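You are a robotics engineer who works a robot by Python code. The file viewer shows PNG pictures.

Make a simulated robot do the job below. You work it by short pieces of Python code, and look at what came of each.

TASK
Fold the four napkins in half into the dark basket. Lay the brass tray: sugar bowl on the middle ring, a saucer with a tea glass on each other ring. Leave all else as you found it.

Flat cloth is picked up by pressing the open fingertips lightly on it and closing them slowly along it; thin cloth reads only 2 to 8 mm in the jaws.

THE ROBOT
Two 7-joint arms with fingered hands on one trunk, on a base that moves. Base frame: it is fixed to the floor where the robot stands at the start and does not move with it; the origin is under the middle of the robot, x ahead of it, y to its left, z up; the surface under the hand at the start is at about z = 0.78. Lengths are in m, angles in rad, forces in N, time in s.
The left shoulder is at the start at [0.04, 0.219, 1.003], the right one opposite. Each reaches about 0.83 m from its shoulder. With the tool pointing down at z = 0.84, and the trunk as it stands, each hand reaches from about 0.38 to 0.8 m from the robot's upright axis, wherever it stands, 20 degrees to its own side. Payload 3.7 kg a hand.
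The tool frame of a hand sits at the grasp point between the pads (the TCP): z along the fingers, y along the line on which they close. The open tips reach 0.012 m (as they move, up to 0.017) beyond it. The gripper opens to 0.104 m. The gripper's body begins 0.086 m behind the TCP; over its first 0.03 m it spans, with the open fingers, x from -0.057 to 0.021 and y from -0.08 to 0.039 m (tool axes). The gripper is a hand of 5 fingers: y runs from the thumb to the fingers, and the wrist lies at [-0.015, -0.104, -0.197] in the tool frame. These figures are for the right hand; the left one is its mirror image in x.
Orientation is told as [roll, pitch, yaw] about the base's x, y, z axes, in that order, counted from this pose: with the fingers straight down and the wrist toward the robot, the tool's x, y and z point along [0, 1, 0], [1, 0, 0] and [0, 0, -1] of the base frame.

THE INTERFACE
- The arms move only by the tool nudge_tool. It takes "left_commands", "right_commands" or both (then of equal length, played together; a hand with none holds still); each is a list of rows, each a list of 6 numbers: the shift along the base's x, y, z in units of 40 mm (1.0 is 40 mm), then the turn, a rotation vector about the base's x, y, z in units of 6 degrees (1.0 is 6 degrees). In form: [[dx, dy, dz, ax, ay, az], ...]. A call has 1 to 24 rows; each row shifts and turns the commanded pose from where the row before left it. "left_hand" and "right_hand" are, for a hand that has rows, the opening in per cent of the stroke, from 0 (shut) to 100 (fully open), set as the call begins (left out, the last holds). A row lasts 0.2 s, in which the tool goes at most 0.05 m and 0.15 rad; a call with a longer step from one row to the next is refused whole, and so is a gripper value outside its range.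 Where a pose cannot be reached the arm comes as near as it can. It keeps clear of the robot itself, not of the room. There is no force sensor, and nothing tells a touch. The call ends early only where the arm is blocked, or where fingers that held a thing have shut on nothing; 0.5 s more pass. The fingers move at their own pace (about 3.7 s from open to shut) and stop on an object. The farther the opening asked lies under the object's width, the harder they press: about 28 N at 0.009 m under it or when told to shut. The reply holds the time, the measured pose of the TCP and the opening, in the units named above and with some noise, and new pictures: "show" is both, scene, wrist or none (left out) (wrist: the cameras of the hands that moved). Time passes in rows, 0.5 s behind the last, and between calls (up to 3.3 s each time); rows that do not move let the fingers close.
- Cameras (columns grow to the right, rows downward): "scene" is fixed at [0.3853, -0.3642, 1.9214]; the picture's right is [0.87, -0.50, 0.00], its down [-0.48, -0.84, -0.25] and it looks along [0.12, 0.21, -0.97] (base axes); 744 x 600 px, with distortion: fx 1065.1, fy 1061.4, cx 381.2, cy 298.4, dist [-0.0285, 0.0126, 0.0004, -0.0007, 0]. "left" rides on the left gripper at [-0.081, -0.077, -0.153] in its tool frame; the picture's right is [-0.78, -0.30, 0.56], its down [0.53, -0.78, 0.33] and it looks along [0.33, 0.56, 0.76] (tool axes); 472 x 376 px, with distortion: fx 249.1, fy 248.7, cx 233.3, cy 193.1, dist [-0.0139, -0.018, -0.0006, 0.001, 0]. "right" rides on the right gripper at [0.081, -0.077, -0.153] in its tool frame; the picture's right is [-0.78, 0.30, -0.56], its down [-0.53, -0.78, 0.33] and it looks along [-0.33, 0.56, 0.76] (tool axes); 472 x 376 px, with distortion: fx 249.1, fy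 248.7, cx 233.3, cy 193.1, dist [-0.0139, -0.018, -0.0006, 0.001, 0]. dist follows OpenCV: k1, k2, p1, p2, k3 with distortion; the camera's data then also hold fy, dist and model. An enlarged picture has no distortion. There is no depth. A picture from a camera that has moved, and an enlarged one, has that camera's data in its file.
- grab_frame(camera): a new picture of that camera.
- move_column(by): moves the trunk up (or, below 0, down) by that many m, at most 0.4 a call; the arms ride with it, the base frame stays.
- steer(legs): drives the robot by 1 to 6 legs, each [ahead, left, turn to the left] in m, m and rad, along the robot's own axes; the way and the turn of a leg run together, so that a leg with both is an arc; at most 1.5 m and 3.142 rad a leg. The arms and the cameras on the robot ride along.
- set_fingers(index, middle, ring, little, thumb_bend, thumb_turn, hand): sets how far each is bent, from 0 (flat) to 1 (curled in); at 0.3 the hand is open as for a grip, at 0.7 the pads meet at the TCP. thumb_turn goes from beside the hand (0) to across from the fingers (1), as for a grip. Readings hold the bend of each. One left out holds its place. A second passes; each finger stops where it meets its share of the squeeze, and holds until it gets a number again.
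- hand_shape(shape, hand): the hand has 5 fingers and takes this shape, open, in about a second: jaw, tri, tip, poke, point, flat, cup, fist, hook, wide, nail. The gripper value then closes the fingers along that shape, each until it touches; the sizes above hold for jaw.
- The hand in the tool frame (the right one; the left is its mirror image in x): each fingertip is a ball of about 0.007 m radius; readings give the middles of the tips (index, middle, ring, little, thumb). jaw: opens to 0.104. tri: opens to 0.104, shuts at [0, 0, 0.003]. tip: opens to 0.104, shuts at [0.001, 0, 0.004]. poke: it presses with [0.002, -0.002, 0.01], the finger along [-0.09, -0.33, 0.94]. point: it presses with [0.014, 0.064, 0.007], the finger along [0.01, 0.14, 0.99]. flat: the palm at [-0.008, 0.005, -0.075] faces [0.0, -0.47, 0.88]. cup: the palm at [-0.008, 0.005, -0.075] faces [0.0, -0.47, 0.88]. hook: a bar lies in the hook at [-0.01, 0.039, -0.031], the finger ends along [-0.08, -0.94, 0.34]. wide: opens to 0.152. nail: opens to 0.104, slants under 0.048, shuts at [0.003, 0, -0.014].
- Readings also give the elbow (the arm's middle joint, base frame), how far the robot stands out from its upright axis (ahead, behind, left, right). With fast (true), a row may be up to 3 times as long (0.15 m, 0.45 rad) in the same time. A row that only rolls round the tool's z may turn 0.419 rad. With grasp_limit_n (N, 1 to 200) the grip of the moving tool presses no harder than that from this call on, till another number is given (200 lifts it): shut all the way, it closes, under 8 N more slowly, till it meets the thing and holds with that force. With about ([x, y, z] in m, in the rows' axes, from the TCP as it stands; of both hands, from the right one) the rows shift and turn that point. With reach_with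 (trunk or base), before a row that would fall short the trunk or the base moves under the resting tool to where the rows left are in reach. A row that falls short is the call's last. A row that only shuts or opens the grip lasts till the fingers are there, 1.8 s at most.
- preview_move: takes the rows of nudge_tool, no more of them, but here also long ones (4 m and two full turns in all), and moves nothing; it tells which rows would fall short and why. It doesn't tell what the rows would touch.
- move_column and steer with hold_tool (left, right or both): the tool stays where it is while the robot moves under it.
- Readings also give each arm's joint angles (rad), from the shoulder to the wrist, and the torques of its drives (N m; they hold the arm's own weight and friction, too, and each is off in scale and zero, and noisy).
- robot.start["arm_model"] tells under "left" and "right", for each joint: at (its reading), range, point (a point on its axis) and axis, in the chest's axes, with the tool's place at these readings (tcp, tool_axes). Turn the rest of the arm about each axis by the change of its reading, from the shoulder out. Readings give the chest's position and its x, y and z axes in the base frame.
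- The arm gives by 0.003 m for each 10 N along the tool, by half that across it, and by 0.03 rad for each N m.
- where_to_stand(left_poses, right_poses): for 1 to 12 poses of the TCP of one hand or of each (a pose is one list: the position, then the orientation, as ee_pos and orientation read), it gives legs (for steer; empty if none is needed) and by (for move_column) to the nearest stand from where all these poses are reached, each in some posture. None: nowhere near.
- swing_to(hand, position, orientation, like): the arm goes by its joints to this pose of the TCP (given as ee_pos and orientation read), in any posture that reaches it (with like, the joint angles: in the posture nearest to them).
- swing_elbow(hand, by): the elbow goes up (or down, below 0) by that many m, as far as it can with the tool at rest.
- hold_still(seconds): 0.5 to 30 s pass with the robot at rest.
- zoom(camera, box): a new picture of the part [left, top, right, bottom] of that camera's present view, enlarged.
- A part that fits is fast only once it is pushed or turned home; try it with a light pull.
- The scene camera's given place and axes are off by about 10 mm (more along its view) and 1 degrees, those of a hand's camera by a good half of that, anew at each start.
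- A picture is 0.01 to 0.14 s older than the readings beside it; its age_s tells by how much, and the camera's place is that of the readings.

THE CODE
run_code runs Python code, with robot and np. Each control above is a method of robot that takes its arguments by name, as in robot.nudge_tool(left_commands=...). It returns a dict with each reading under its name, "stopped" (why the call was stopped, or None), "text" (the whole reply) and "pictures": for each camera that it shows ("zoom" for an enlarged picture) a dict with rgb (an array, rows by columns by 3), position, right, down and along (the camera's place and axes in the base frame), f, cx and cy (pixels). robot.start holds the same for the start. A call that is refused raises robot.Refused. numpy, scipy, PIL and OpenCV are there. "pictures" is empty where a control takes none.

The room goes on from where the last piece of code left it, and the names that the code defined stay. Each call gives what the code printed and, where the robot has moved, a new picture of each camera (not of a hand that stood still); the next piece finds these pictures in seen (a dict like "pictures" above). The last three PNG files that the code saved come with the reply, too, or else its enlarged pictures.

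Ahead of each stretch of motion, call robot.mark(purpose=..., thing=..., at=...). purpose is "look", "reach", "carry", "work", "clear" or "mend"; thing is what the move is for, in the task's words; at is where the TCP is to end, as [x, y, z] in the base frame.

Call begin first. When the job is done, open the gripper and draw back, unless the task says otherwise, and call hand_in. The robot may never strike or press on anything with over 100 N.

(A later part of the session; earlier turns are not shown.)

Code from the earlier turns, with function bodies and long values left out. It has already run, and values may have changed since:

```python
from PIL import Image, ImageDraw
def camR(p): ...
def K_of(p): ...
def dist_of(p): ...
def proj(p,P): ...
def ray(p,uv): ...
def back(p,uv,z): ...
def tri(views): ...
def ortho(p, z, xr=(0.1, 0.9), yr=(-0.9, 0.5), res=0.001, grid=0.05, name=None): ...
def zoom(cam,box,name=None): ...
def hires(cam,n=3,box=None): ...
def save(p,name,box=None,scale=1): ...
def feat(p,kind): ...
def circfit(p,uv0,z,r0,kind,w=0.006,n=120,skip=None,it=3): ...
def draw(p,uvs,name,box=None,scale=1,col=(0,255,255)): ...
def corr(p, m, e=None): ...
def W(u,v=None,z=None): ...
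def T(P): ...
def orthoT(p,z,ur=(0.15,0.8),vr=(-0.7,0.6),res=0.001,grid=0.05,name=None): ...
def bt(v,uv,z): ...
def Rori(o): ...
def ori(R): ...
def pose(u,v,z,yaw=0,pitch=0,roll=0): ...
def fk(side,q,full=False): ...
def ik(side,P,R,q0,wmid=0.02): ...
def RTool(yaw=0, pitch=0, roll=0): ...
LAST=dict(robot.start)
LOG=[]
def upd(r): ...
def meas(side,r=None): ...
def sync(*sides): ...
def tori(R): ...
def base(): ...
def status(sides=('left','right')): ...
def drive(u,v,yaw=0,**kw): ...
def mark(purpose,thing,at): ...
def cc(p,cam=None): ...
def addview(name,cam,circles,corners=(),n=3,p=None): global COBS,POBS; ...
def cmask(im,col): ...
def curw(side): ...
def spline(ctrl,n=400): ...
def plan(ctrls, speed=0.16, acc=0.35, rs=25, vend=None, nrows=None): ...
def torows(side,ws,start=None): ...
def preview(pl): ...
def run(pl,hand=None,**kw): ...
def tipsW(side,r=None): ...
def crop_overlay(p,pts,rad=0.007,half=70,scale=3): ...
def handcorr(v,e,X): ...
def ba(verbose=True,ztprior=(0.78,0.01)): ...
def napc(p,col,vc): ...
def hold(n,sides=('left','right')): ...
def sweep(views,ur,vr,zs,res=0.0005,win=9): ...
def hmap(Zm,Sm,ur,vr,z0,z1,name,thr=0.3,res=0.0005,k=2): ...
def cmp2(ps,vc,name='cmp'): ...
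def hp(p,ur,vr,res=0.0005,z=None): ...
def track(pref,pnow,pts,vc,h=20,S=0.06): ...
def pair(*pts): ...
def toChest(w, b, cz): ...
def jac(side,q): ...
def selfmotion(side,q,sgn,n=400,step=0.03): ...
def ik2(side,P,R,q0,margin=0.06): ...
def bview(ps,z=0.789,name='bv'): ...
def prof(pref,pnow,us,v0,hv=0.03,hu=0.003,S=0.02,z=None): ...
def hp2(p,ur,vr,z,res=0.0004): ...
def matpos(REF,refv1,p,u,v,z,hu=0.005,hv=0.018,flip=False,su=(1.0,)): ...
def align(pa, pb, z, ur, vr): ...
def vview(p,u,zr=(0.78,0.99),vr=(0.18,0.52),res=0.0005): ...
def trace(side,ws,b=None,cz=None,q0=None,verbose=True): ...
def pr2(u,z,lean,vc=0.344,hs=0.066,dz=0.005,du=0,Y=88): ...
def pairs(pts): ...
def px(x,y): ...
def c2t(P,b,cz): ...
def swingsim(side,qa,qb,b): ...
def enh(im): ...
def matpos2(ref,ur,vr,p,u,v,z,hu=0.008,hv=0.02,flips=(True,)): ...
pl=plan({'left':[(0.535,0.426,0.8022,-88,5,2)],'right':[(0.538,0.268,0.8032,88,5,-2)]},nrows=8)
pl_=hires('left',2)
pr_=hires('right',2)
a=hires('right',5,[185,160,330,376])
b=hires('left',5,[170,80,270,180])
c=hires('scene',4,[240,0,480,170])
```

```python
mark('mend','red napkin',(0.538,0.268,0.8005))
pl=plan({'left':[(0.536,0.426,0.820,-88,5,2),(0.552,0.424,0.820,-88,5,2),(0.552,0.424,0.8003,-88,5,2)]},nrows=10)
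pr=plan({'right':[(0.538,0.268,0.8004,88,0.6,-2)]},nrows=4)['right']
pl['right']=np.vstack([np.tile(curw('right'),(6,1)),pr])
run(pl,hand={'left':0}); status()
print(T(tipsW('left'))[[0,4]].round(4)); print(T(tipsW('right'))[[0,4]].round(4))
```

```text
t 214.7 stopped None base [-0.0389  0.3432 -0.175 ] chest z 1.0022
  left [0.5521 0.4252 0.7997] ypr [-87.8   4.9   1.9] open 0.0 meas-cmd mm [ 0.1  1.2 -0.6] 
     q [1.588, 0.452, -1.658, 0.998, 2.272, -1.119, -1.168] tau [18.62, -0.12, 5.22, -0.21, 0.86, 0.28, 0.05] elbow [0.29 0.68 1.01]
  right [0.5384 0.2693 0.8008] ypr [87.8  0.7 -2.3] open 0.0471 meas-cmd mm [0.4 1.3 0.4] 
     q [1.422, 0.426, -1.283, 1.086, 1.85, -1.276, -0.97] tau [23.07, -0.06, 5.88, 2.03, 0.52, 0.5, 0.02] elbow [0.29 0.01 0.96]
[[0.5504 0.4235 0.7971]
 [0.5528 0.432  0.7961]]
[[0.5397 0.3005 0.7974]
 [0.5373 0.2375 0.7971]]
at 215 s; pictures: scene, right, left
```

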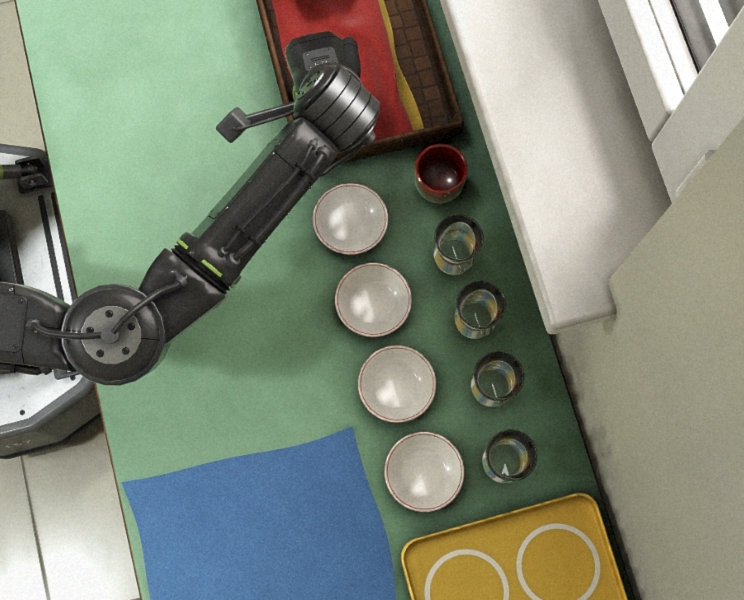

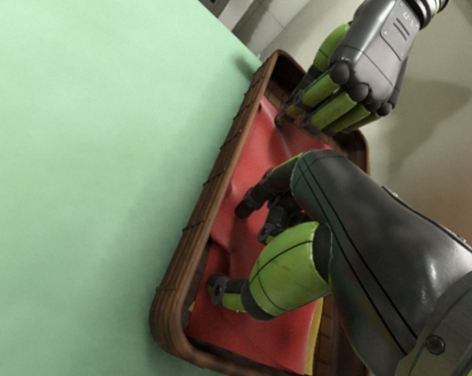

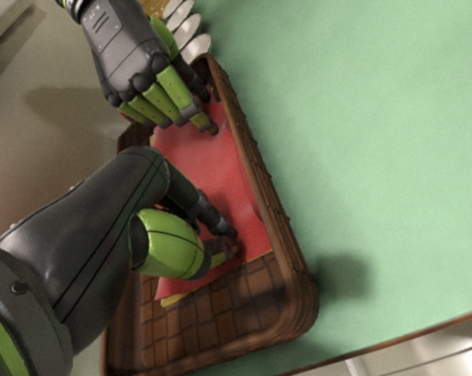

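```python
th=np.array([0.5373,0.2362])
def tp(yaw,ty,z,p): return (th[0]+ty*np.cos(np.radians(yaw)),th[1]+ty*np.sin(np.radians(yaw)),z,yaw,p,-2)
pl=plan({'left':[(0.552,0.424,0.7990,-88,5,2)],'right':[(0.538,0.268,0.8000,88,1.2,-2)]},nrows=1)
run(pl); status()
mark('mend','red napkin',(0.561,0.283,0.799))
n=8; R=[tp(88-25*f,0.0318+0.0212*f,0.8000-0.0009*f,1.2-0.4*f) for f in np.arange(1,n+1)/n]
run({'right':np.array(R)},hand=85,grasp_limit_n=200); status()
print(T(tipsW('left'))[[0,4]].round(4)); print(T(tipsW('right'))[[0,4]].round(4))
pl_=hires('left',2); pr_=hires('right',2)
save(pl_,'hl'); save(pr_,'hr'); bview([pl_,pr_],z=0.791)
```

```text
t 215.4 stopped None base [-0.0389  0.3432 -0.175 ] chest z 1.0023
  left [0.552  0.425  0.7992] ypr [-87.9   4.9   2. ] open 0.0 meas-cmd mm [0.  1.  0.2] 
     q [1.587, 0.452, -1.658, 1.0, 2.271, -1.117, -1.168] tau [18.25, -1.16, 4.97, -0.54, 0.79, 0.2, -0.03] elbow [0.29 0.68 1.01]
  right [0.5382 0.2687 0.8007] ypr [87.9  1.3 -1.9] open 0.0473 meas-cmd mm [0.2 0.7 0.7] 
     q [1.417, 0.428, -1.276, 1.079, 1.859, -1.278, -0.977] tau [22.81, -0.47, 4.55, 1.91, 0.27, 0.29, 0.11] elbow [0.29 0.01 0.96]
t 217.5 stopped None base [-0.0389  0.3432 -0.175 ] chest z 1.0026
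  left [0.552  0.425  0.7991] ypr [-87.8   4.9   1.9] open 0.0 meas-cmd mm [0.  1.  0.1] 
     q [1.585, 0.45, -1.656, 0.997, 2.271, -1.119, -1.169] tau [18.26, -0.23, 5.28, -0.54, 0.76, 0.24, 0.0] elbow [0.29 0.68 1.01]
  right [0.5619 0.2842 0.7999] ypr [63.1  0.6 -2.2] open 0.033 meas-cmd mm [0.6 0.8 0.8] 
     q [1.454, 0.447, -1.375, 1.211, 1.637, -1.042, -0.421] tau [22.04, -0.5, 5.45, 1.2, -0.01, 0.72, 0.07] elbow [0.29 0.   0.97]
[[0.5504 0.4233 0.7965]
 [0.5528 0.4318 0.7955]]
[[0.5709 0.3036 0.7969]
 [0.5513 0.2626 0.7966]]
at 218 s; pictures: scene, right, hl.png, hr.png, bv.png
```

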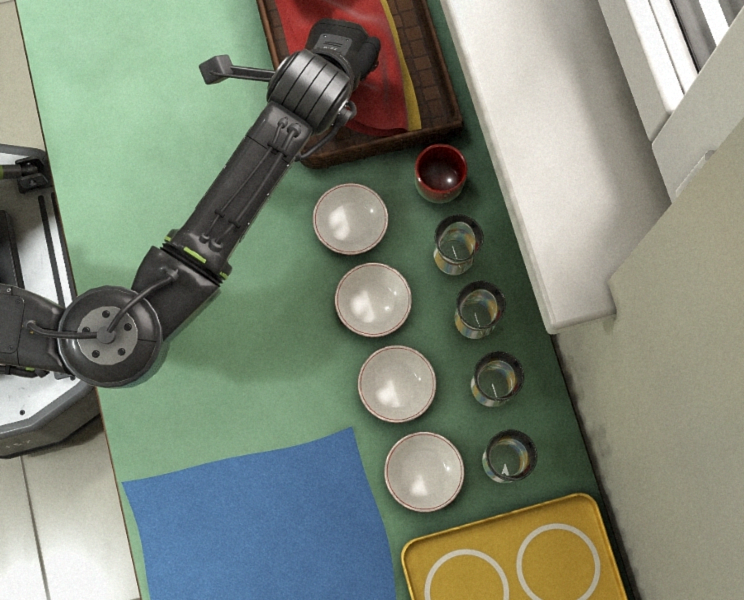

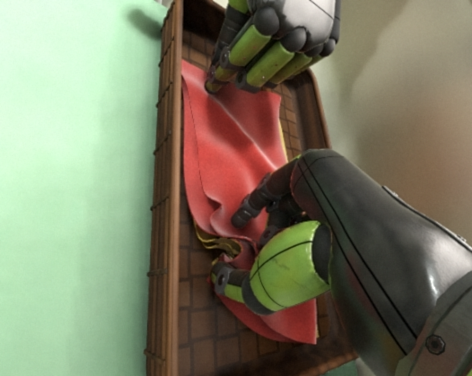

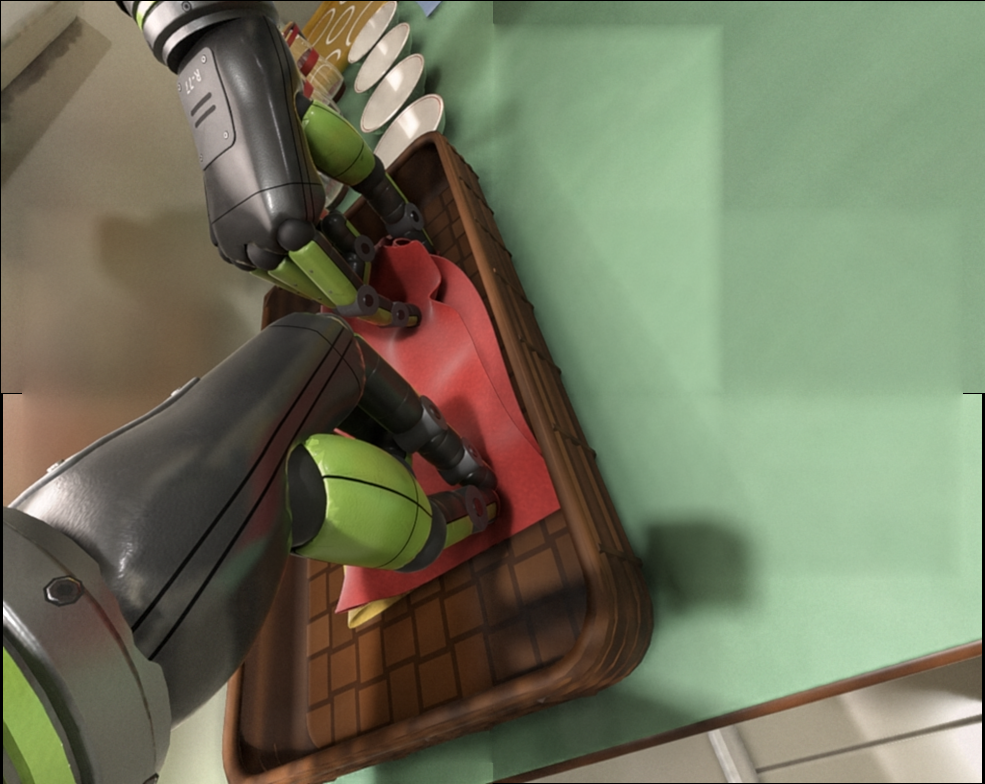

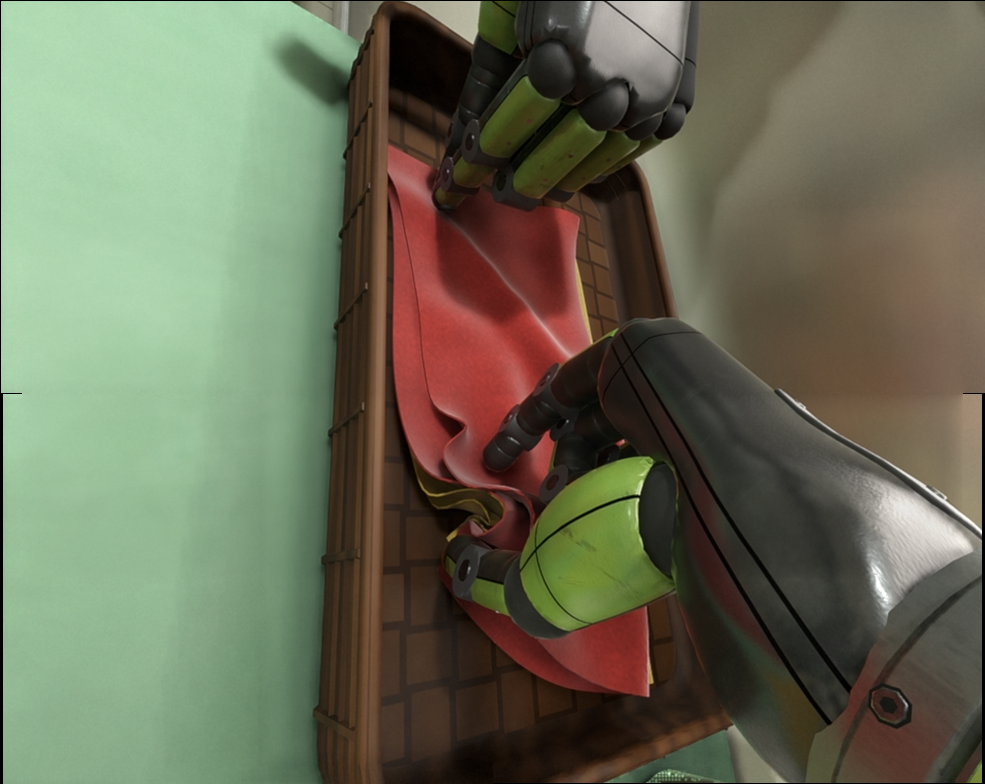

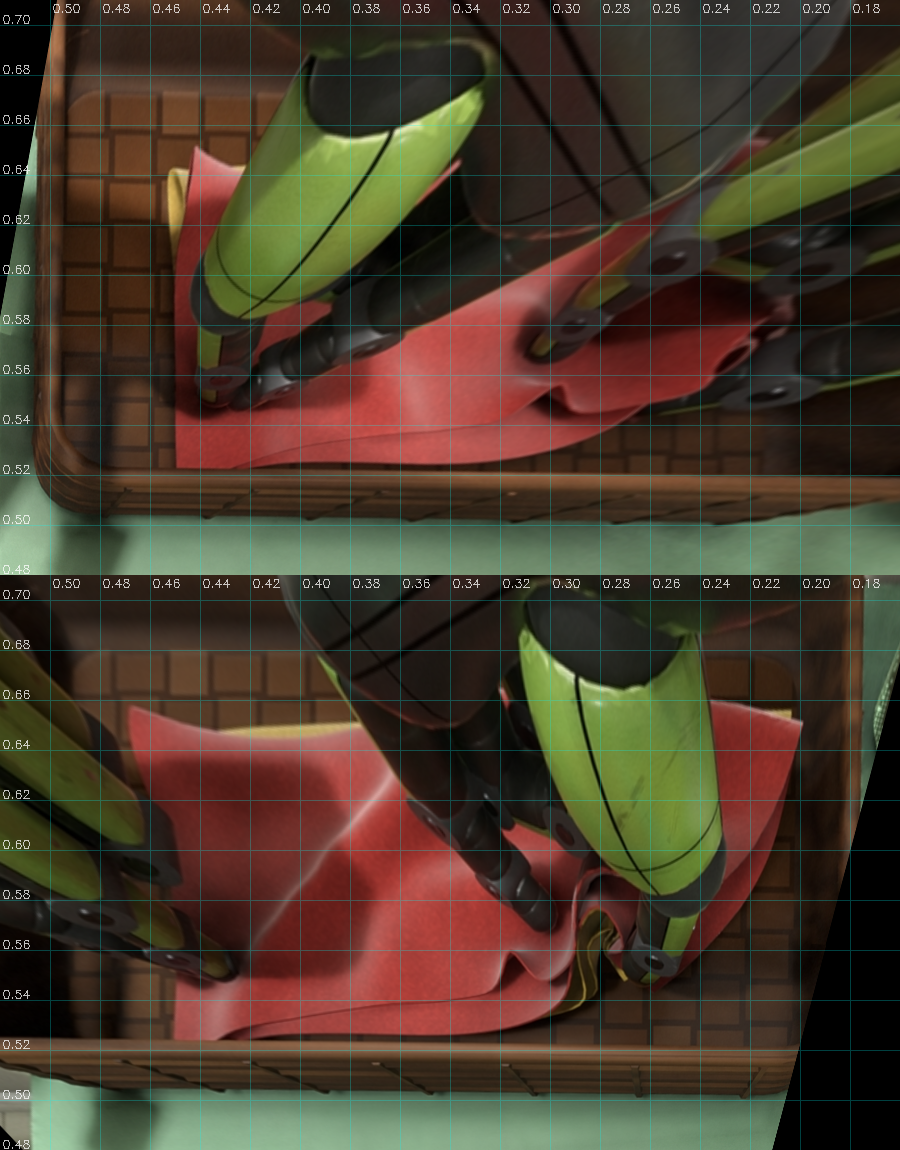

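```python
print(LOG[-1]['text']); print(LOG[-2]['right_bend'], LOG[-1]['right_bend'])
a=hires('right',5,[185,180,330,350]); Image.fromarray(a['rgb']).save('z1.png')
b=hires('left',5,[160,90,250,180]); Image.fromarray(b['rgb']).save('z2.png')
c=hires('scene',4,[240,0,480,170]); Image.fromarray(c['rgb']).save('z3.png')
```

```text
time: 217.5
left_ee_pos: [0.6411, 0.2727, 0.7991]
left_orientation: [0.033, -0.086, -1.787]
left_opening: 0.0
left_shape: tip
left_bend: [0.7, 1.0, 1.0, 1.0, 0.7, 1.0]
left_fingertips: [[-0.0018, 0.0014, 0.0027], [0.0087, -0.0025, -0.0593], [0.0247, -0.0057, -0.0644], [0.0366, -0.0061, -0.0699], [0.0009, -0.007, 0.003]]
left_joint angles: [1.585, 0.45, -1.656, 0.997, 2.271, -1.119, -1.169]
left_joint torques: [18.26, -0.23, 5.28, -0.54, 0.76, 0.24, 0.0]
left_elbow: [0.4559, 0.5862, 1.006]
right_ee_pos: [0.6153, 0.1339, 0.7999]
right_orientation: [-0.039, -0.01, 0.847]
right_opening: 0.033
right_shape: tip
right_bend: [0.59, 0.96, 0.98, 0.99, 0.57, 1.0]
right_fingertips: [[0.0009, 0.0213, 0.0032], [-0.0086, -0.003, -0.0521], [-0.0252, -0.0069, -0.0596], [-0.0372, -0.0078, -0.0665], [-0.0002, -0.0241, 0.0031]]
right_joint angles: [1.454, 0.447, -1.375, 1.211, 1.637, -1.042, -0.421]
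right_joint torques: [22.04, -0.5, 5.45, 1.2, -0.01, 0.72, 0.07]
right_elbow: [0.281, -0.0689, 0.9732]
right joints allow a turn about the tool's z of: [2.618, -0.698]
trunk travel left (down, up): [-0.24, 0.232]
robot x, y, heading: [0.0486, 0.342, -0.257]
stands out: [0.67, 0.42, 0.41, 0.41]
chest position: [0.0479, 0.3427, 1.0026]
chest axes: [[0.9668, -0.2556, -0.0022], [0.2556, 0.9668, -0.0001], [0.0022, -0.0005, 1.0]]
[0.51, 0.93, 0.95, 0.96, 0.52, 1.0] [0.59, 0.96, 0.98, 0.99, 0.57, 1.0]
at 218 s; pictures: z1.png, z2.png, z3.png
```

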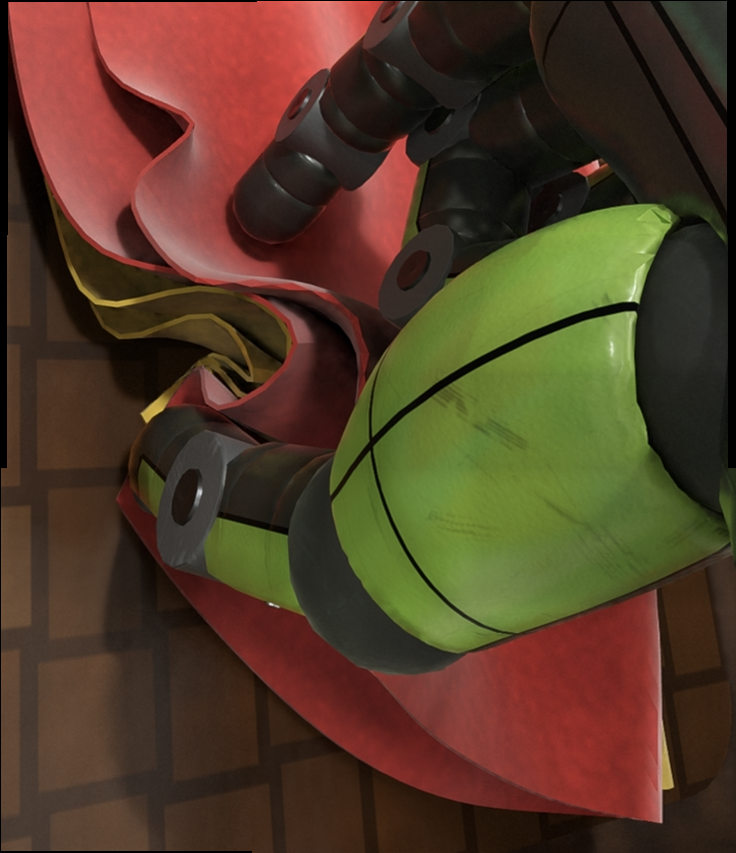

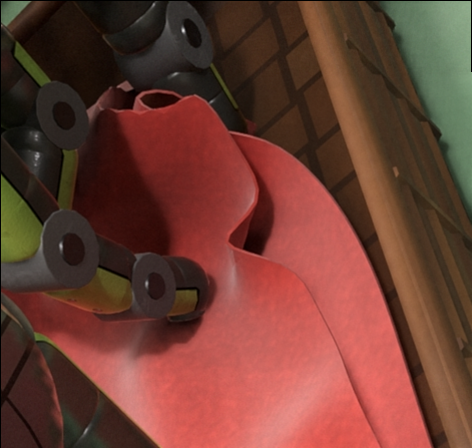

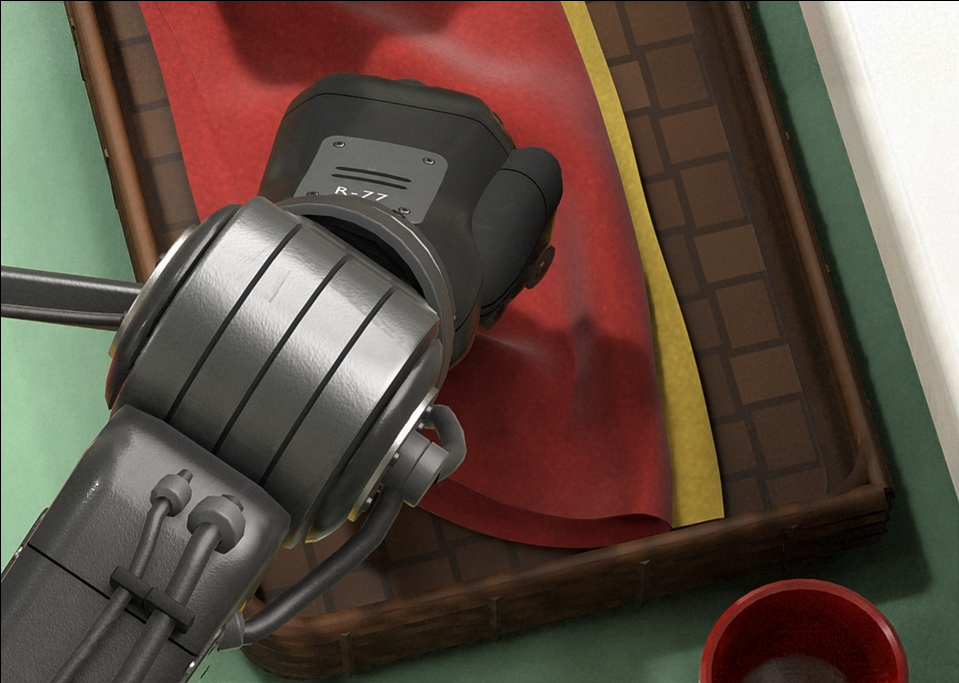

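```python
r=robot.grab_frame(camera='right'); print(r['text']); print([k for k in r])
for r in LOG[-6:]: print(r['time'], r['right_opening'], r['right_bend'], r['left_opening'], r['left_bend'])
```

```text
taken
['stopped', 'text', 'taken', 'pictures']
207.9 0.0 [0.72, 1.0, 1.0, 1.0, 0.65, 1.0] 0.0 [0.7, 1.0, 1.0, 1.0, 0.7, 1.0]
209.3 0.0 [0.72, 1.0, 1.0, 1.0, 0.65, 1.0] 0.0 [0.7, 1.0, 1.0, 1.0, 0.7, 1.0]
212.2 0.0486 [0.51, 0.93, 0.95, 0.96, 0.53, 1.0] 0.0475 [0.51, 0.93, 0.95, 0.96, 0.52, 1.0]
214.7 0.0471 [0.51, 0.93, 0.95, 0.96, 0.52, 1.0] 0.0 [0.71, 0.96, 0.98, 0.99, 0.7, 1.0]
215.4 0.0473 [0.51, 0.93, 0.95, 0.96, 0.52, 1.0] 0.0 [0.71, 1.0, 1.0, 1.0, 0.7, 1.0]
217.5 0.033 [0.59, 0.96, 0.98, 0.99, 0.57, 1.0] 0.0 [0.7, 1.0, 1.0, 1.0, 0.7, 1.0]
at 218 s; pictures: none, as the robot has not moved
```

```python
pl_o=None
for r in LOG:
    k=(r['left_opening'],r['right_opening'])
    if pl_o is None or abs(k[0]-pl_o[0])>0.003 or abs(k[1]-pl_o[1])>0.003:
        print(r['time'],'L',r['left_opening'],r['left_bend'][:5],'z%.3f'%r['left_ee_pos'][2],'R',r['right_opening'],r['right_bend'][:5],'z%.3f'%r['right_ee_pos'][2],r['stopped'] or '')
    pl_o=k
print(type(R), len(R), R[0], R[-1])
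```

```text
5.3 L 0.0519 [0.5, 0.5, 0.5, 0.5, 0.5] z0.826 R 0.0517 [0.5, 0.5, 0.5, 0.5, 0.5] z0.826 
10.0 L 0.0 [0.71, 0.67, 0.7, 0.72, 0.7] z0.793 R 0.0 [0.71, 0.64, 0.69, 0.72, 0.7] z0.793 stopped in row 1 (left hand): the held thing left the tool; the commanded pose is now the measured one
16.6 L 0.0913 [0.32, 0.93, 0.95, 0.96, 0.33] z0.789 R 0.0924 [0.31, 0.93, 0.95, 0.96, 0.34] z0.790 
18.4 L 0.0319 [0.71, 0.96, 0.98, 0.99, 0.58] z0.791 R 0.022 [0.72, 0.97, 0.99, 1.0, 0.62] z0.791 
21.0 L 0.0933 [0.31, 0.93, 0.95, 0.96, 0.11] z0.789 R 0.1041 [0.3, 0.93, 0.95, 0.96, 0.25] z0.789 
28.3 L 0.1001 [0.33, 0.93, 0.95, 0.96, 0.33] z0.807 R 0.0909 [0.31, 0.93, 0.95, 0.96, 0.35] z0.807 
31.0 L 0.0759 [0.4, 0.93, 0.95, 0.96, 0.42] z0.807 R 0.0785 [0.39, 0.93, 0.95, 0.96, 0.4] z0.806 
35.8 L 0.0301 [0.67, 1.0, 1.0, 1.0, 0.55] z0.792 R 0.0339 [0.65, 1.0, 1.0, 1.0, 0.55] z0.792 
39.0 L 0.0046 [0.71, 1.0, 1.0, 1.0, 0.66] z0.792 R 0.0097 [0.71, 1.0, 1.0, 1.0, 0.66] z0.792 
42.4 L 0.0024 [0.71, 1.0, 1.0, 1.0, 0.66] z0.933 R 0.0044 [0.7, 1.0, 1.0, 1.0, 0.69] z0.933 
52.4 L 0.0233 [0.61, 0.93, 0.95, 0.96, 0.6] z0.804 R 0.0209 [0.61, 0.93, 0.95, 0.96, 0.62] z0.804 
54.2 L 0.0068 [0.71, 0.99, 1.0, 1.0, 0.66] z0.803 R 0.0055 [0.68, 0.98, 0.99, 1.0, 0.67] z0.803 
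55.7 L 0.0251 [0.6, 0.93, 0.95, 0.96, 0.61] z0.803 R 0.022 [0.61, 0.93, 0.95, 0.96, 0.62] z0.803 
64.3 L 0.0 [0.67, 1.0, 1.0, 1.0, 0.7] z0.803 R 0.0 [0.69, 1.0, 1.0, 1.0, 0.7] z0.801 
79.4 L 0.0218 [0.63, 0.93, 0.95, 0.96, 0.62] z0.806 R 0.0211 [0.62, 0.93, 0.95, 0.96, 0.62] z0.806 
87.9 L 0.0 [0.69, 0.97, 0.99, 1.0, 0.7] z0.804 R 0.0 [0.69, 0.98, 0.99, 1.0, 0.7] z0.804 
90.9 L 0.007 [0.66, 0.93, 0.95, 0.96, 0.66] z0.800 R 0.0 [0.7, 1.0, 1.0, 1.0, 0.7] z0.797 
93.7 L 0.035 [0.56, 0.94, 0.95, 0.96, 0.58] z0.798 R 0.0407 [0.55, 0.93, 0.95, 0.96, 0.54] z0.799 
97.9 L 0.0372 [0.56, 0.93, 0.95, 0.96, 0.56] z0.816 R 0.0367 [0.55, 0.93, 0.95, 0.96, 0.55] z0.816 
102.1 L 0.0 [0.67, 0.98, 1.0, 1.0, 0.7] z0.797 R 0.0 [0.68, 0.99, 1.0, 1.0, 0.7] z0.799 
126.1 L 0.0473 [0.52, 0.93, 0.95, 0.96, 0.51] z0.847 R 0.0473 [0.51, 0.93, 0.95, 0.96, 0.52] z0.848 
133.5 L 0.0354 [0.54, 0.93, 0.95, 0.96, 0.56] z0.959 R 0.0389 [0.54, 0.93, 0.95, 0.96, 0.55] z0.978 
148.3 L 0.0 [0.72, 1.0, 1.0, 1.0, 0.64] z0.792 R 0.0002 [0.72, 0.96, 0.98, 0.99, 0.67] z0.793 
149.5 L 0.044 [0.52, 0.93, 0.95, 0.96, 0.52] z0.798 R 0.0438 [0.53, 0.93, 0.95, 0.96, 0.54] z0.800 
155.6 L 0.0119 [0.64, 0.96, 0.98, 0.99, 0.71] z0.791 R 0.0112 [0.67, 1.0, 1.0, 1.0, 0.72] z0.792 
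157.4 L 0.0466 [0.51, 0.93, 0.95, 0.96, 0.53] z0.793 R 0.0491 [0.53, 0.93, 0.95, 0.96, 0.5] z0.794 
160.9 L 0.0436 [0.53, 0.93, 0.95, 0.96, 0.53] z0.814 R 0.0458 [0.53, 0.93, 0.95, 0.96, 0.52] z0.815 
162.4 L 0.0367 [0.55, 0.93, 0.95, 0.96, 0.56] z0.793 R 0.0363 [0.55, 0.93, 0.95, 0.96, 0.56] z0.794 
165.3 L 0.0 [0.73, 0.98, 0.99, 1.0, 0.63] z0.792 R 0.0 [0.72, 1.0, 1.0, 1.0, 0.65] z0.794 stopped in row 11 (right hand): the held thing left the tool; the commanded pose is now the measured one
167.0 L 0.0378 [0.55, 0.93, 0.95, 0.96, 0.55] z0.792 R 0.0385 [0.54, 0.93, 0.95, 0.96, 0.56] z0.794 
174.3 L 0.0673 [0.44, 0.93, 0.95, 0.96, 0.44] z0.793 R 0.0675 [0.44, 0.93, 0.95, 0.96, 0.44] z0.795 
180.0 L 0.0383 [0.55, 0.93, 0.95, 0.96, 0.55] z0.792 R 0.0387 [0.55, 0.93, 0.95, 0.96, 0.55] z0.794 
184.4 L 0.0 [0.7, 0.95, 0.97, 0.98, 0.7] z0.793 R 0.0 [0.72, 0.96, 0.98, 0.99, 0.62] z0.793 
212.2 L 0.0475 [0.51, 0.93, 0.95, 0.96, 0.52] z0.802 R 0.0486 [0.51, 0.93, 0.95, 0.96, 0.53] z0.803 
214.7 L 0.0 [0.71, 0.96, 0.98, 0.99, 0.7] z0.800 R 0.0471 [0.51, 0.93, 0.95, 0.96, 0.52] z0.801 
217.5 L 0.0 [0.7, 1.0, 1.0, 1.0, 0.7] z0.799 R 0.033 [0.59, 0.96, 0.98, 0.99, 0.57] z0.800 
<class 'list'> 8 (np.float64(0.540377380373925), np.float64(0.2705122752092335), np.float64(0.7998875000000001), np.float64(84.875), np.float64(1.15), -2) (np.float64(0.5613614964861959), np.float64(0.28342334578198347), np.float64(0.7991), np.float64(63.0), np.float64(0.7999999999999999), -2)
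at 218 s; pictures: none, as the robot has not moved
```

```python
mark('mend','red napkin',(0.575,0.275,0.84))
pl=plan({'right':[(0.5614,0.2834,0.825,63,1,-2),(0.575,0.275,0.842,72,8,-2)]},speed=0.06,acc=0.2)
run(pl,hand=46); status(('right',)); print(LAST['right_bend'])
pl_=hires('left',2); pr_=hires('right',2)
save(pr_,'hr'); bview([pl_,pr_],z=0.791)
a=hires('right',5,[185,170,330,330]); Image.fromarray(a['rgb']).save('z1.png')
```

```text
t 219.1 stopped None base [-0.0389  0.3432 -0.175 ] chest z 1.0026
  right [0.5755 0.275  0.842 ] ypr [71.8  7.8 -1.8] open 0.048 meas-cmd mm [ 0.5 -0.   0. ] 
     q [1.449, 0.442, -1.234, 1.075, 1.81, -1.134, -0.737] tau [24.74, -0.42, 5.69, 2.57, 0.44, 0.64, 0.11] elbow [0.29 0.   0.97]
[0.52, 0.93, 0.95, 0.96, 0.51, 1.0]
at 219 s; pictures: scene, right, hr.png, bv.png, z1.png
```

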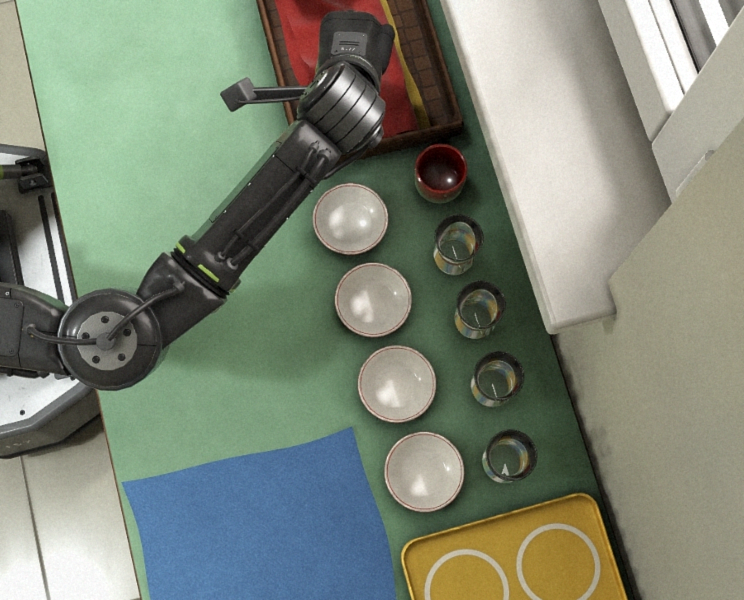

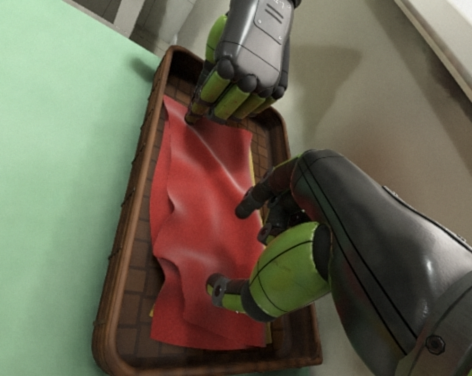

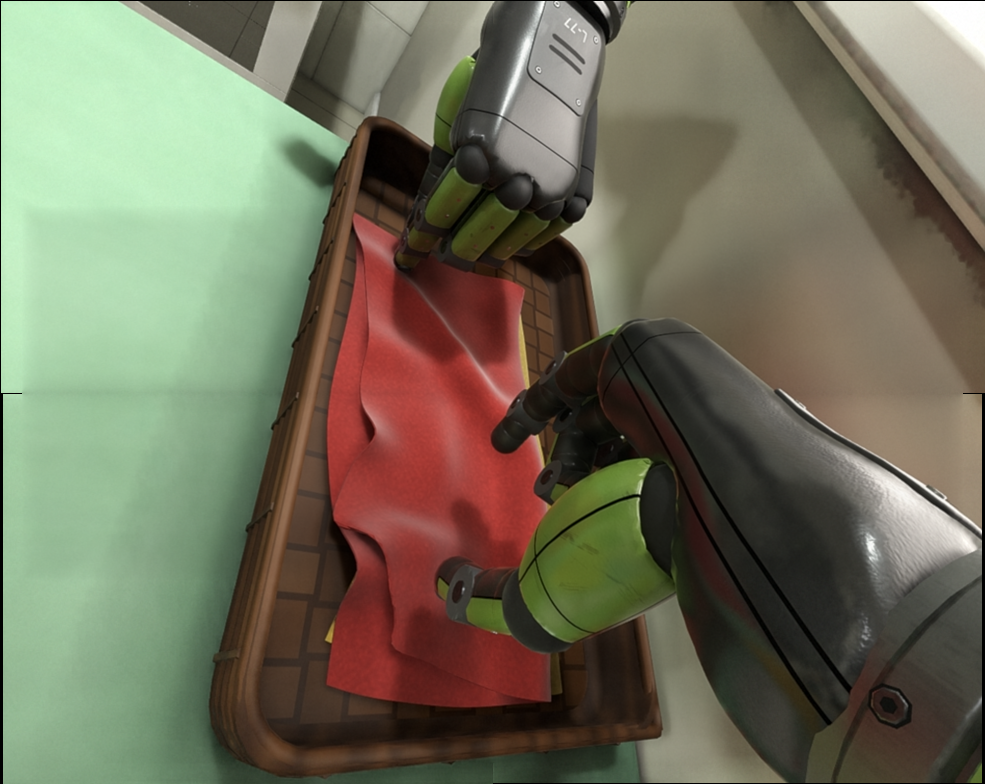

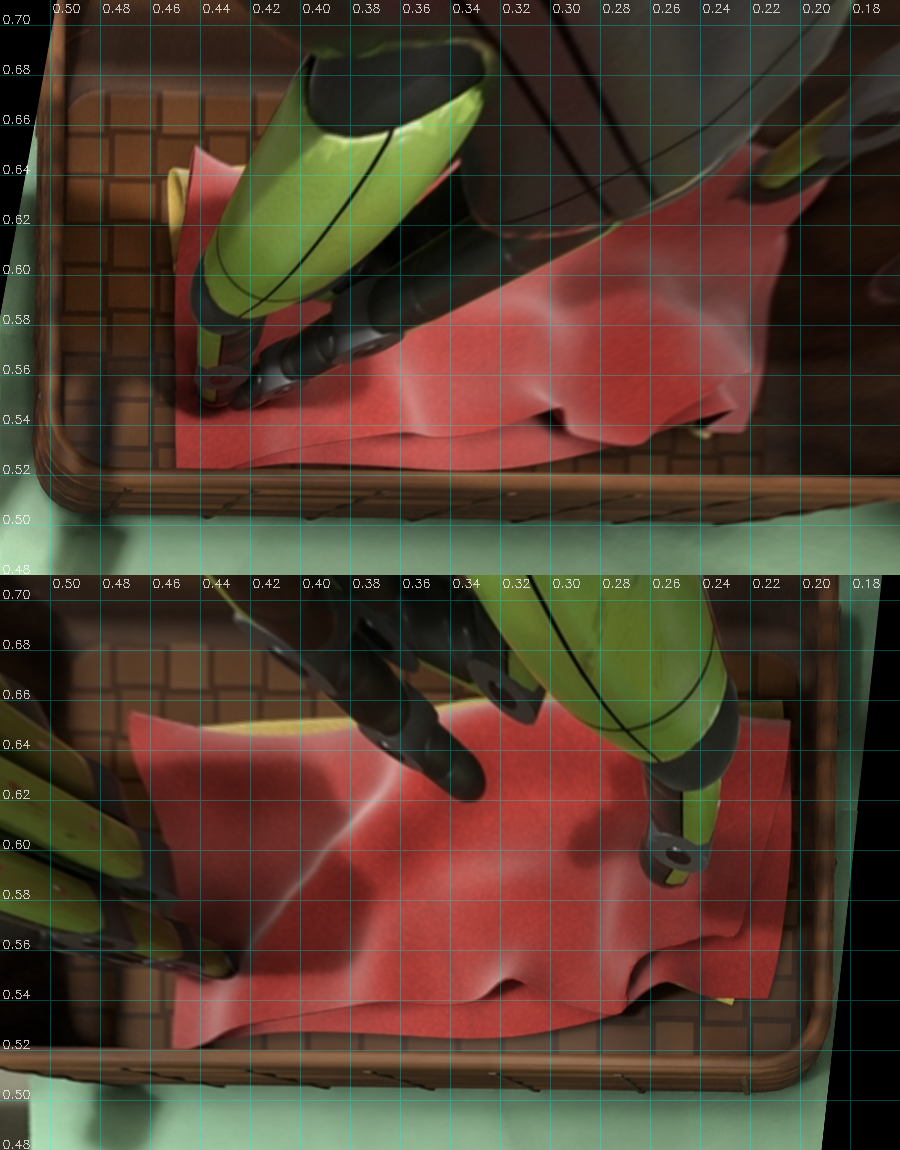

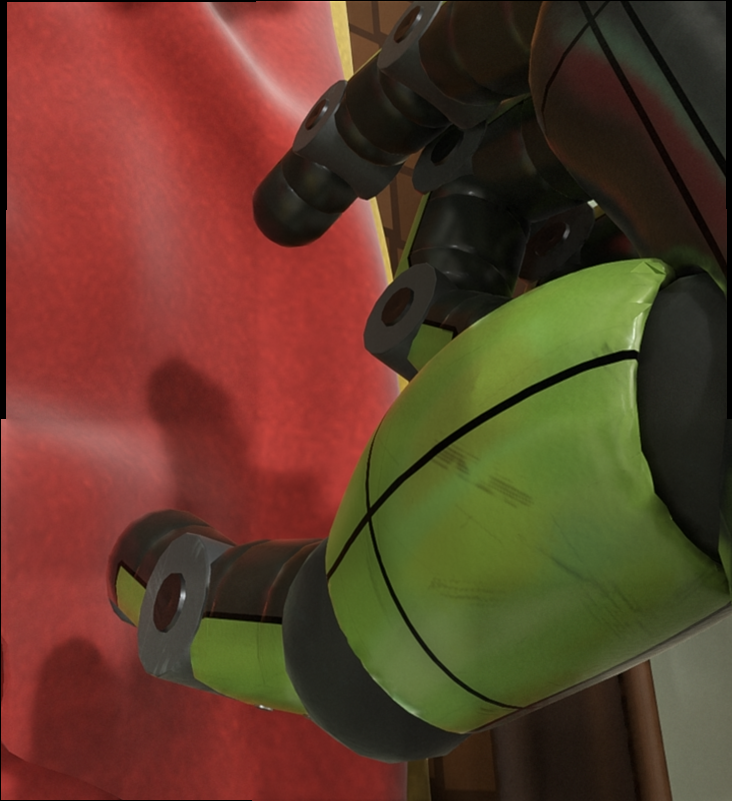

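```python
a=hires('right',6,[145,220,250,350]); 
im=a['rgb'].astype(float); im=(255*(im/255*1.5).clip(0,1)**0.8).astype(np.uint8); Image.fromarray(im).resize((int(im.shape[1]*1.3),int(im.shape[0]*1.3)),Image.BICUBIC).save('z1.png'); print(im.shape)
b=hires('left',6,[170,100,250,170]); im=b['rgb'].astype(float); im=(255*(im/255*1.3).clip(0,1)**0.8).astype(np.uint8); Image.fromarray(im).resize((im.shape[1]*2,im.shape[0]*2),Image.BICUBIC).save('z2.png')
```

```text
(780, 636, 3)
at 219 s; pictures: z1.png, z2.png
```

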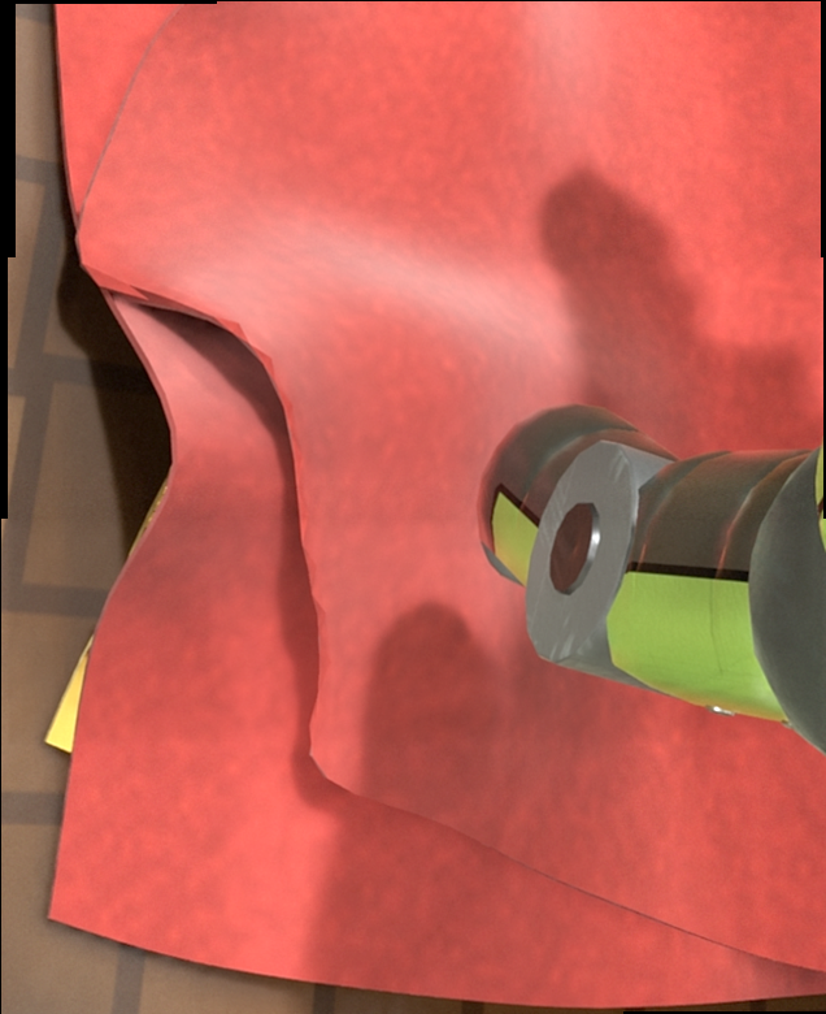

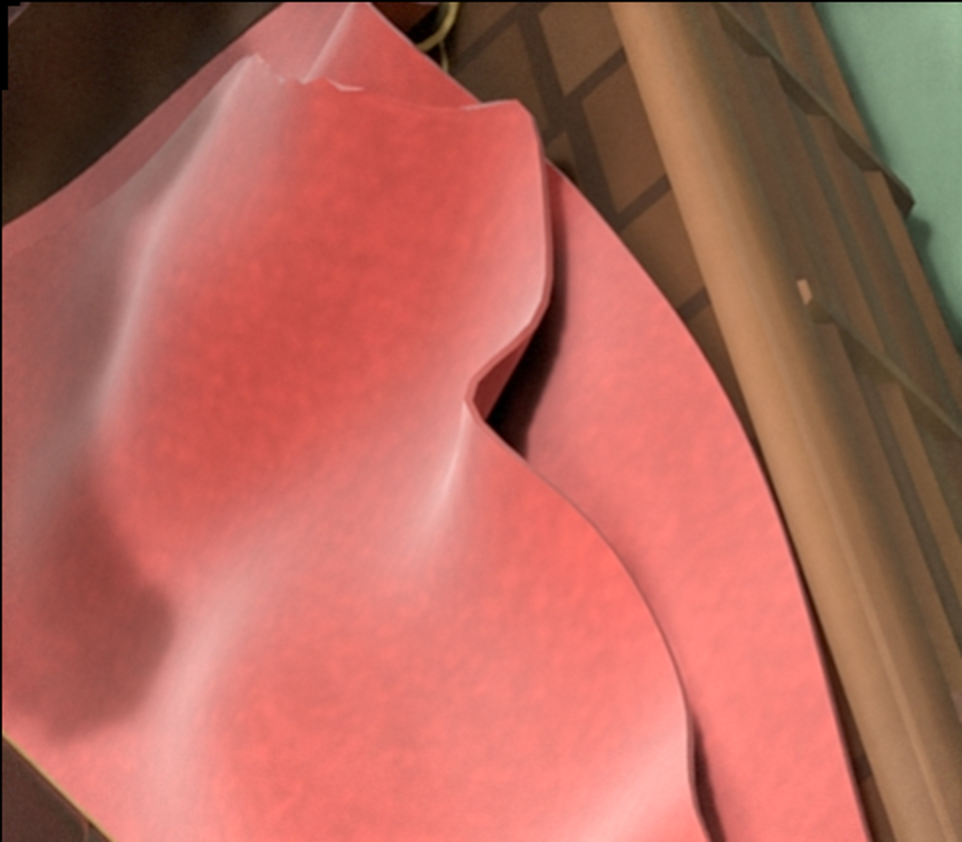

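```python
a2=hires('right',6,[145,165,225,260]); im=a2['rgb']; Image.fromarray(im).resize((im.shape[1]*2,im.shape[0]*2),Image.BICUBIC).save('z1.png'); print(im.shape)
```

```text
(569, 481, 3)
at 219 s; pictures: z1.png
```

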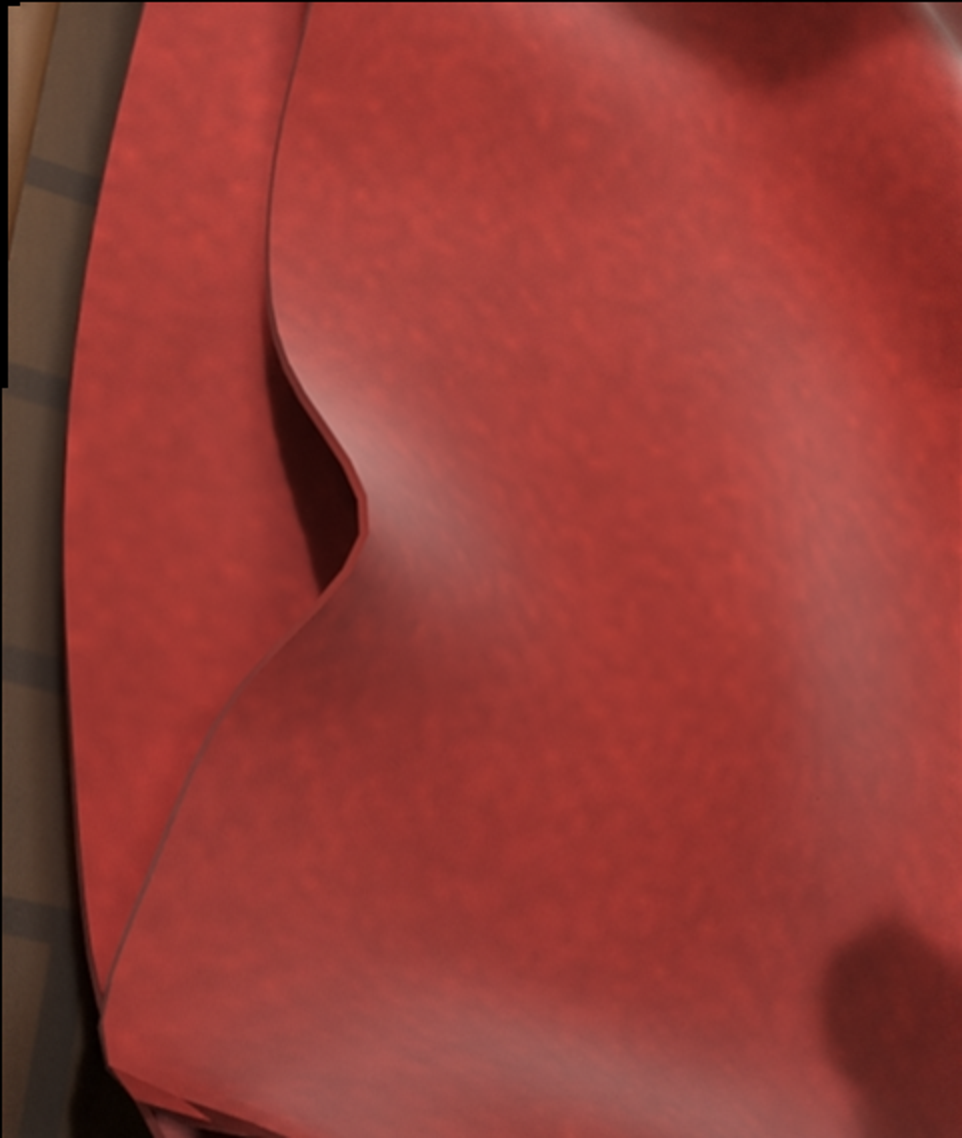

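```python
for nm,ur,ul in [('peak',(364/2,515/2),(467/2,402/2)),('crease near end',(107/2,1062/2),(520/2,102/2))]:
    X,res=tri([(cc(a2),ur),(cc(b),ul)]); print(nm,T(X).round(4),np.round(res,4))
X,res=tri([(cc(a),(313/1.3,762/1.3)),(cc(b),(252/2,56/2))]); print('far end?',T(X).round(4),np.round(res,4))
# edge curve by epipolar matching
er=np.array([(305,5),(275,150),(268,260),(278,340),(310,400),(345,455),(364,515),(345,572),(300,622),(240,690),(200,760),(150,880),(105,1000),(107,1062)])/2
el=np.array([(520,102),(540,130),(548,200),(550,280),(535,315),(500,350),(475,380),(467,402),(485,425),(530,465),(590,515),(640,590),(680,680),(692,760),(705,840)])/2
eld=np.array([np.interp(np.linspace(0,len(el)-1,300),np.arange(len(el)),el[:,j]) for j in range(2)]).T
for e in er:
    out=[tri([(cc(a2),e),(cc(b),x)]) for x in eld]; rs=np.array([o[1][0] for o in out])
    idx=[i for i in range(1,299) if rs[i]<rs[i-1] and rs[i]<rs[i+1] and rs[i]<0.002]
    print(e,[tuple(T(out[i][0]).round(4).tolist()) for i in idx])
```

```text
peak [0.543  0.3106 0.8013] [0.0014 0.0014]
crease near end [0.5322 0.2703 0.7951] [0.0014 0.0014]
far end? [0.5623 0.2256 0.7943] [0.002 0.002]
[152.5   2.5] [(0.5274, 0.3376, 0.8208), (0.5297, 0.342, 0.8151)]
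[137.5  75. ] [(0.5289, 0.3291, 0.8152), (0.5325, 0.3355, 0.8059), (0.5417, 0.352, 0.782)]
[134. 130.] [(0.531, 0.323, 0.8111), (0.535, 0.3294, 0.801), (0.5447, 0.3452, 0.7762)]
[139. 170.] [(0.5338, 0.3188, 0.808), (0.5372, 0.324, 0.7995)]
[155. 200.] [(0.5376, 0.3163, 0.8057), (0.5392, 0.3185, 0.8018)]
[172.5 227.5] [(0.541, 0.314, 0.8033)]
[182.  257.5] [(0.5431, 0.3106, 0.8012)]
[172.5 286. ] [(0.5439, 0.3073, 0.7987)]
[150. 311.] [(0.5425, 0.3035, 0.797), (0.5444, 0.3058, 0.7924)]
[120. 345.] [(0.5398, 0.2985, 0.7943), (0.5453, 0.3047, 0.7805), (0.5566, 0.3174, 0.7524)]
[100. 380.] [(0.5387, 0.2939, 0.7914), (0.5517, 0.3079, 0.758)]
[ 75. 440.] [(0.5377, 0.2859, 0.7876), (0.55, 0.2966, 0.76)]
[ 52.5 500. ] [(0.5362, 0.2773, 0.7865)]
[ 53.5 531. ] [(0.5381, 0.2741, 0.7833)]
at 219 s; pictures: none, as the robot has not moved
```

```python
mark('mend','red napkin',(0.546,0.311,0.8026))
pl=plan({'right':[(0.556,0.300,0.838,82,3,-2),(0.546,0.3115,0.822,86,1,-2),(0.546,0.3115,0.8028,86,1,-2)]},speed=0.06,acc=0.2,vend=(0.025,0.008))
print(len(pl['right']))
run(pl,hand=24,grasp_limit_n=7); status(); print(T(tipsW('right'))[[0,4]].round(4))
a=hires('right',5,[190,190,285,290]); Image.fromarray(a['rgb']).resize((a['rgb'].shape[1]*2,a['rgb'].shape[0]*2),Image.BICUBIC).save('z1.png')
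b=hires('left',6,[170,100,250,170]); im=b['rgb']; Image.fromarray(im).resize((im.shape[1]*2,im.shape[0]*2),Image.BICUBIC).save('z2.png')
```

```text
8
t 221.2 stopped None base [-0.0389  0.3432 -0.175 ] chest z 1.0026
  left [0.5522 0.4252 0.799 ] ypr [-87.8   4.9   1.9] open 0.0 meas-cmd mm [0.2 1.2 0. ] 
     q [1.585, 0.452, -1.658, 0.998, 2.271, -1.117, -1.168] tau [18.23, -0.18, 4.7, -0.13, 0.7, 0.27, 0.01] elbow [0.29 0.68 1.01]
  right [0.5467 0.3116 0.8024] ypr [86.2  0.9 -2. ] open 0.0222 meas-cmd mm [ 0.7  0.1 -0.4] 
     q [1.44, 0.318, -1.299, 1.009, 1.827, -1.239, -0.915] tau [25.16, -0.2, 5.48, 2.52, 0.52, 0.5, 0.09] elbow [0.3  0.04 0.97]
[[0.5482 0.3304 0.7988]
 [0.5458 0.293  0.8001]]
at 221 s; pictures: scene, right, z1.png, z2.png
```

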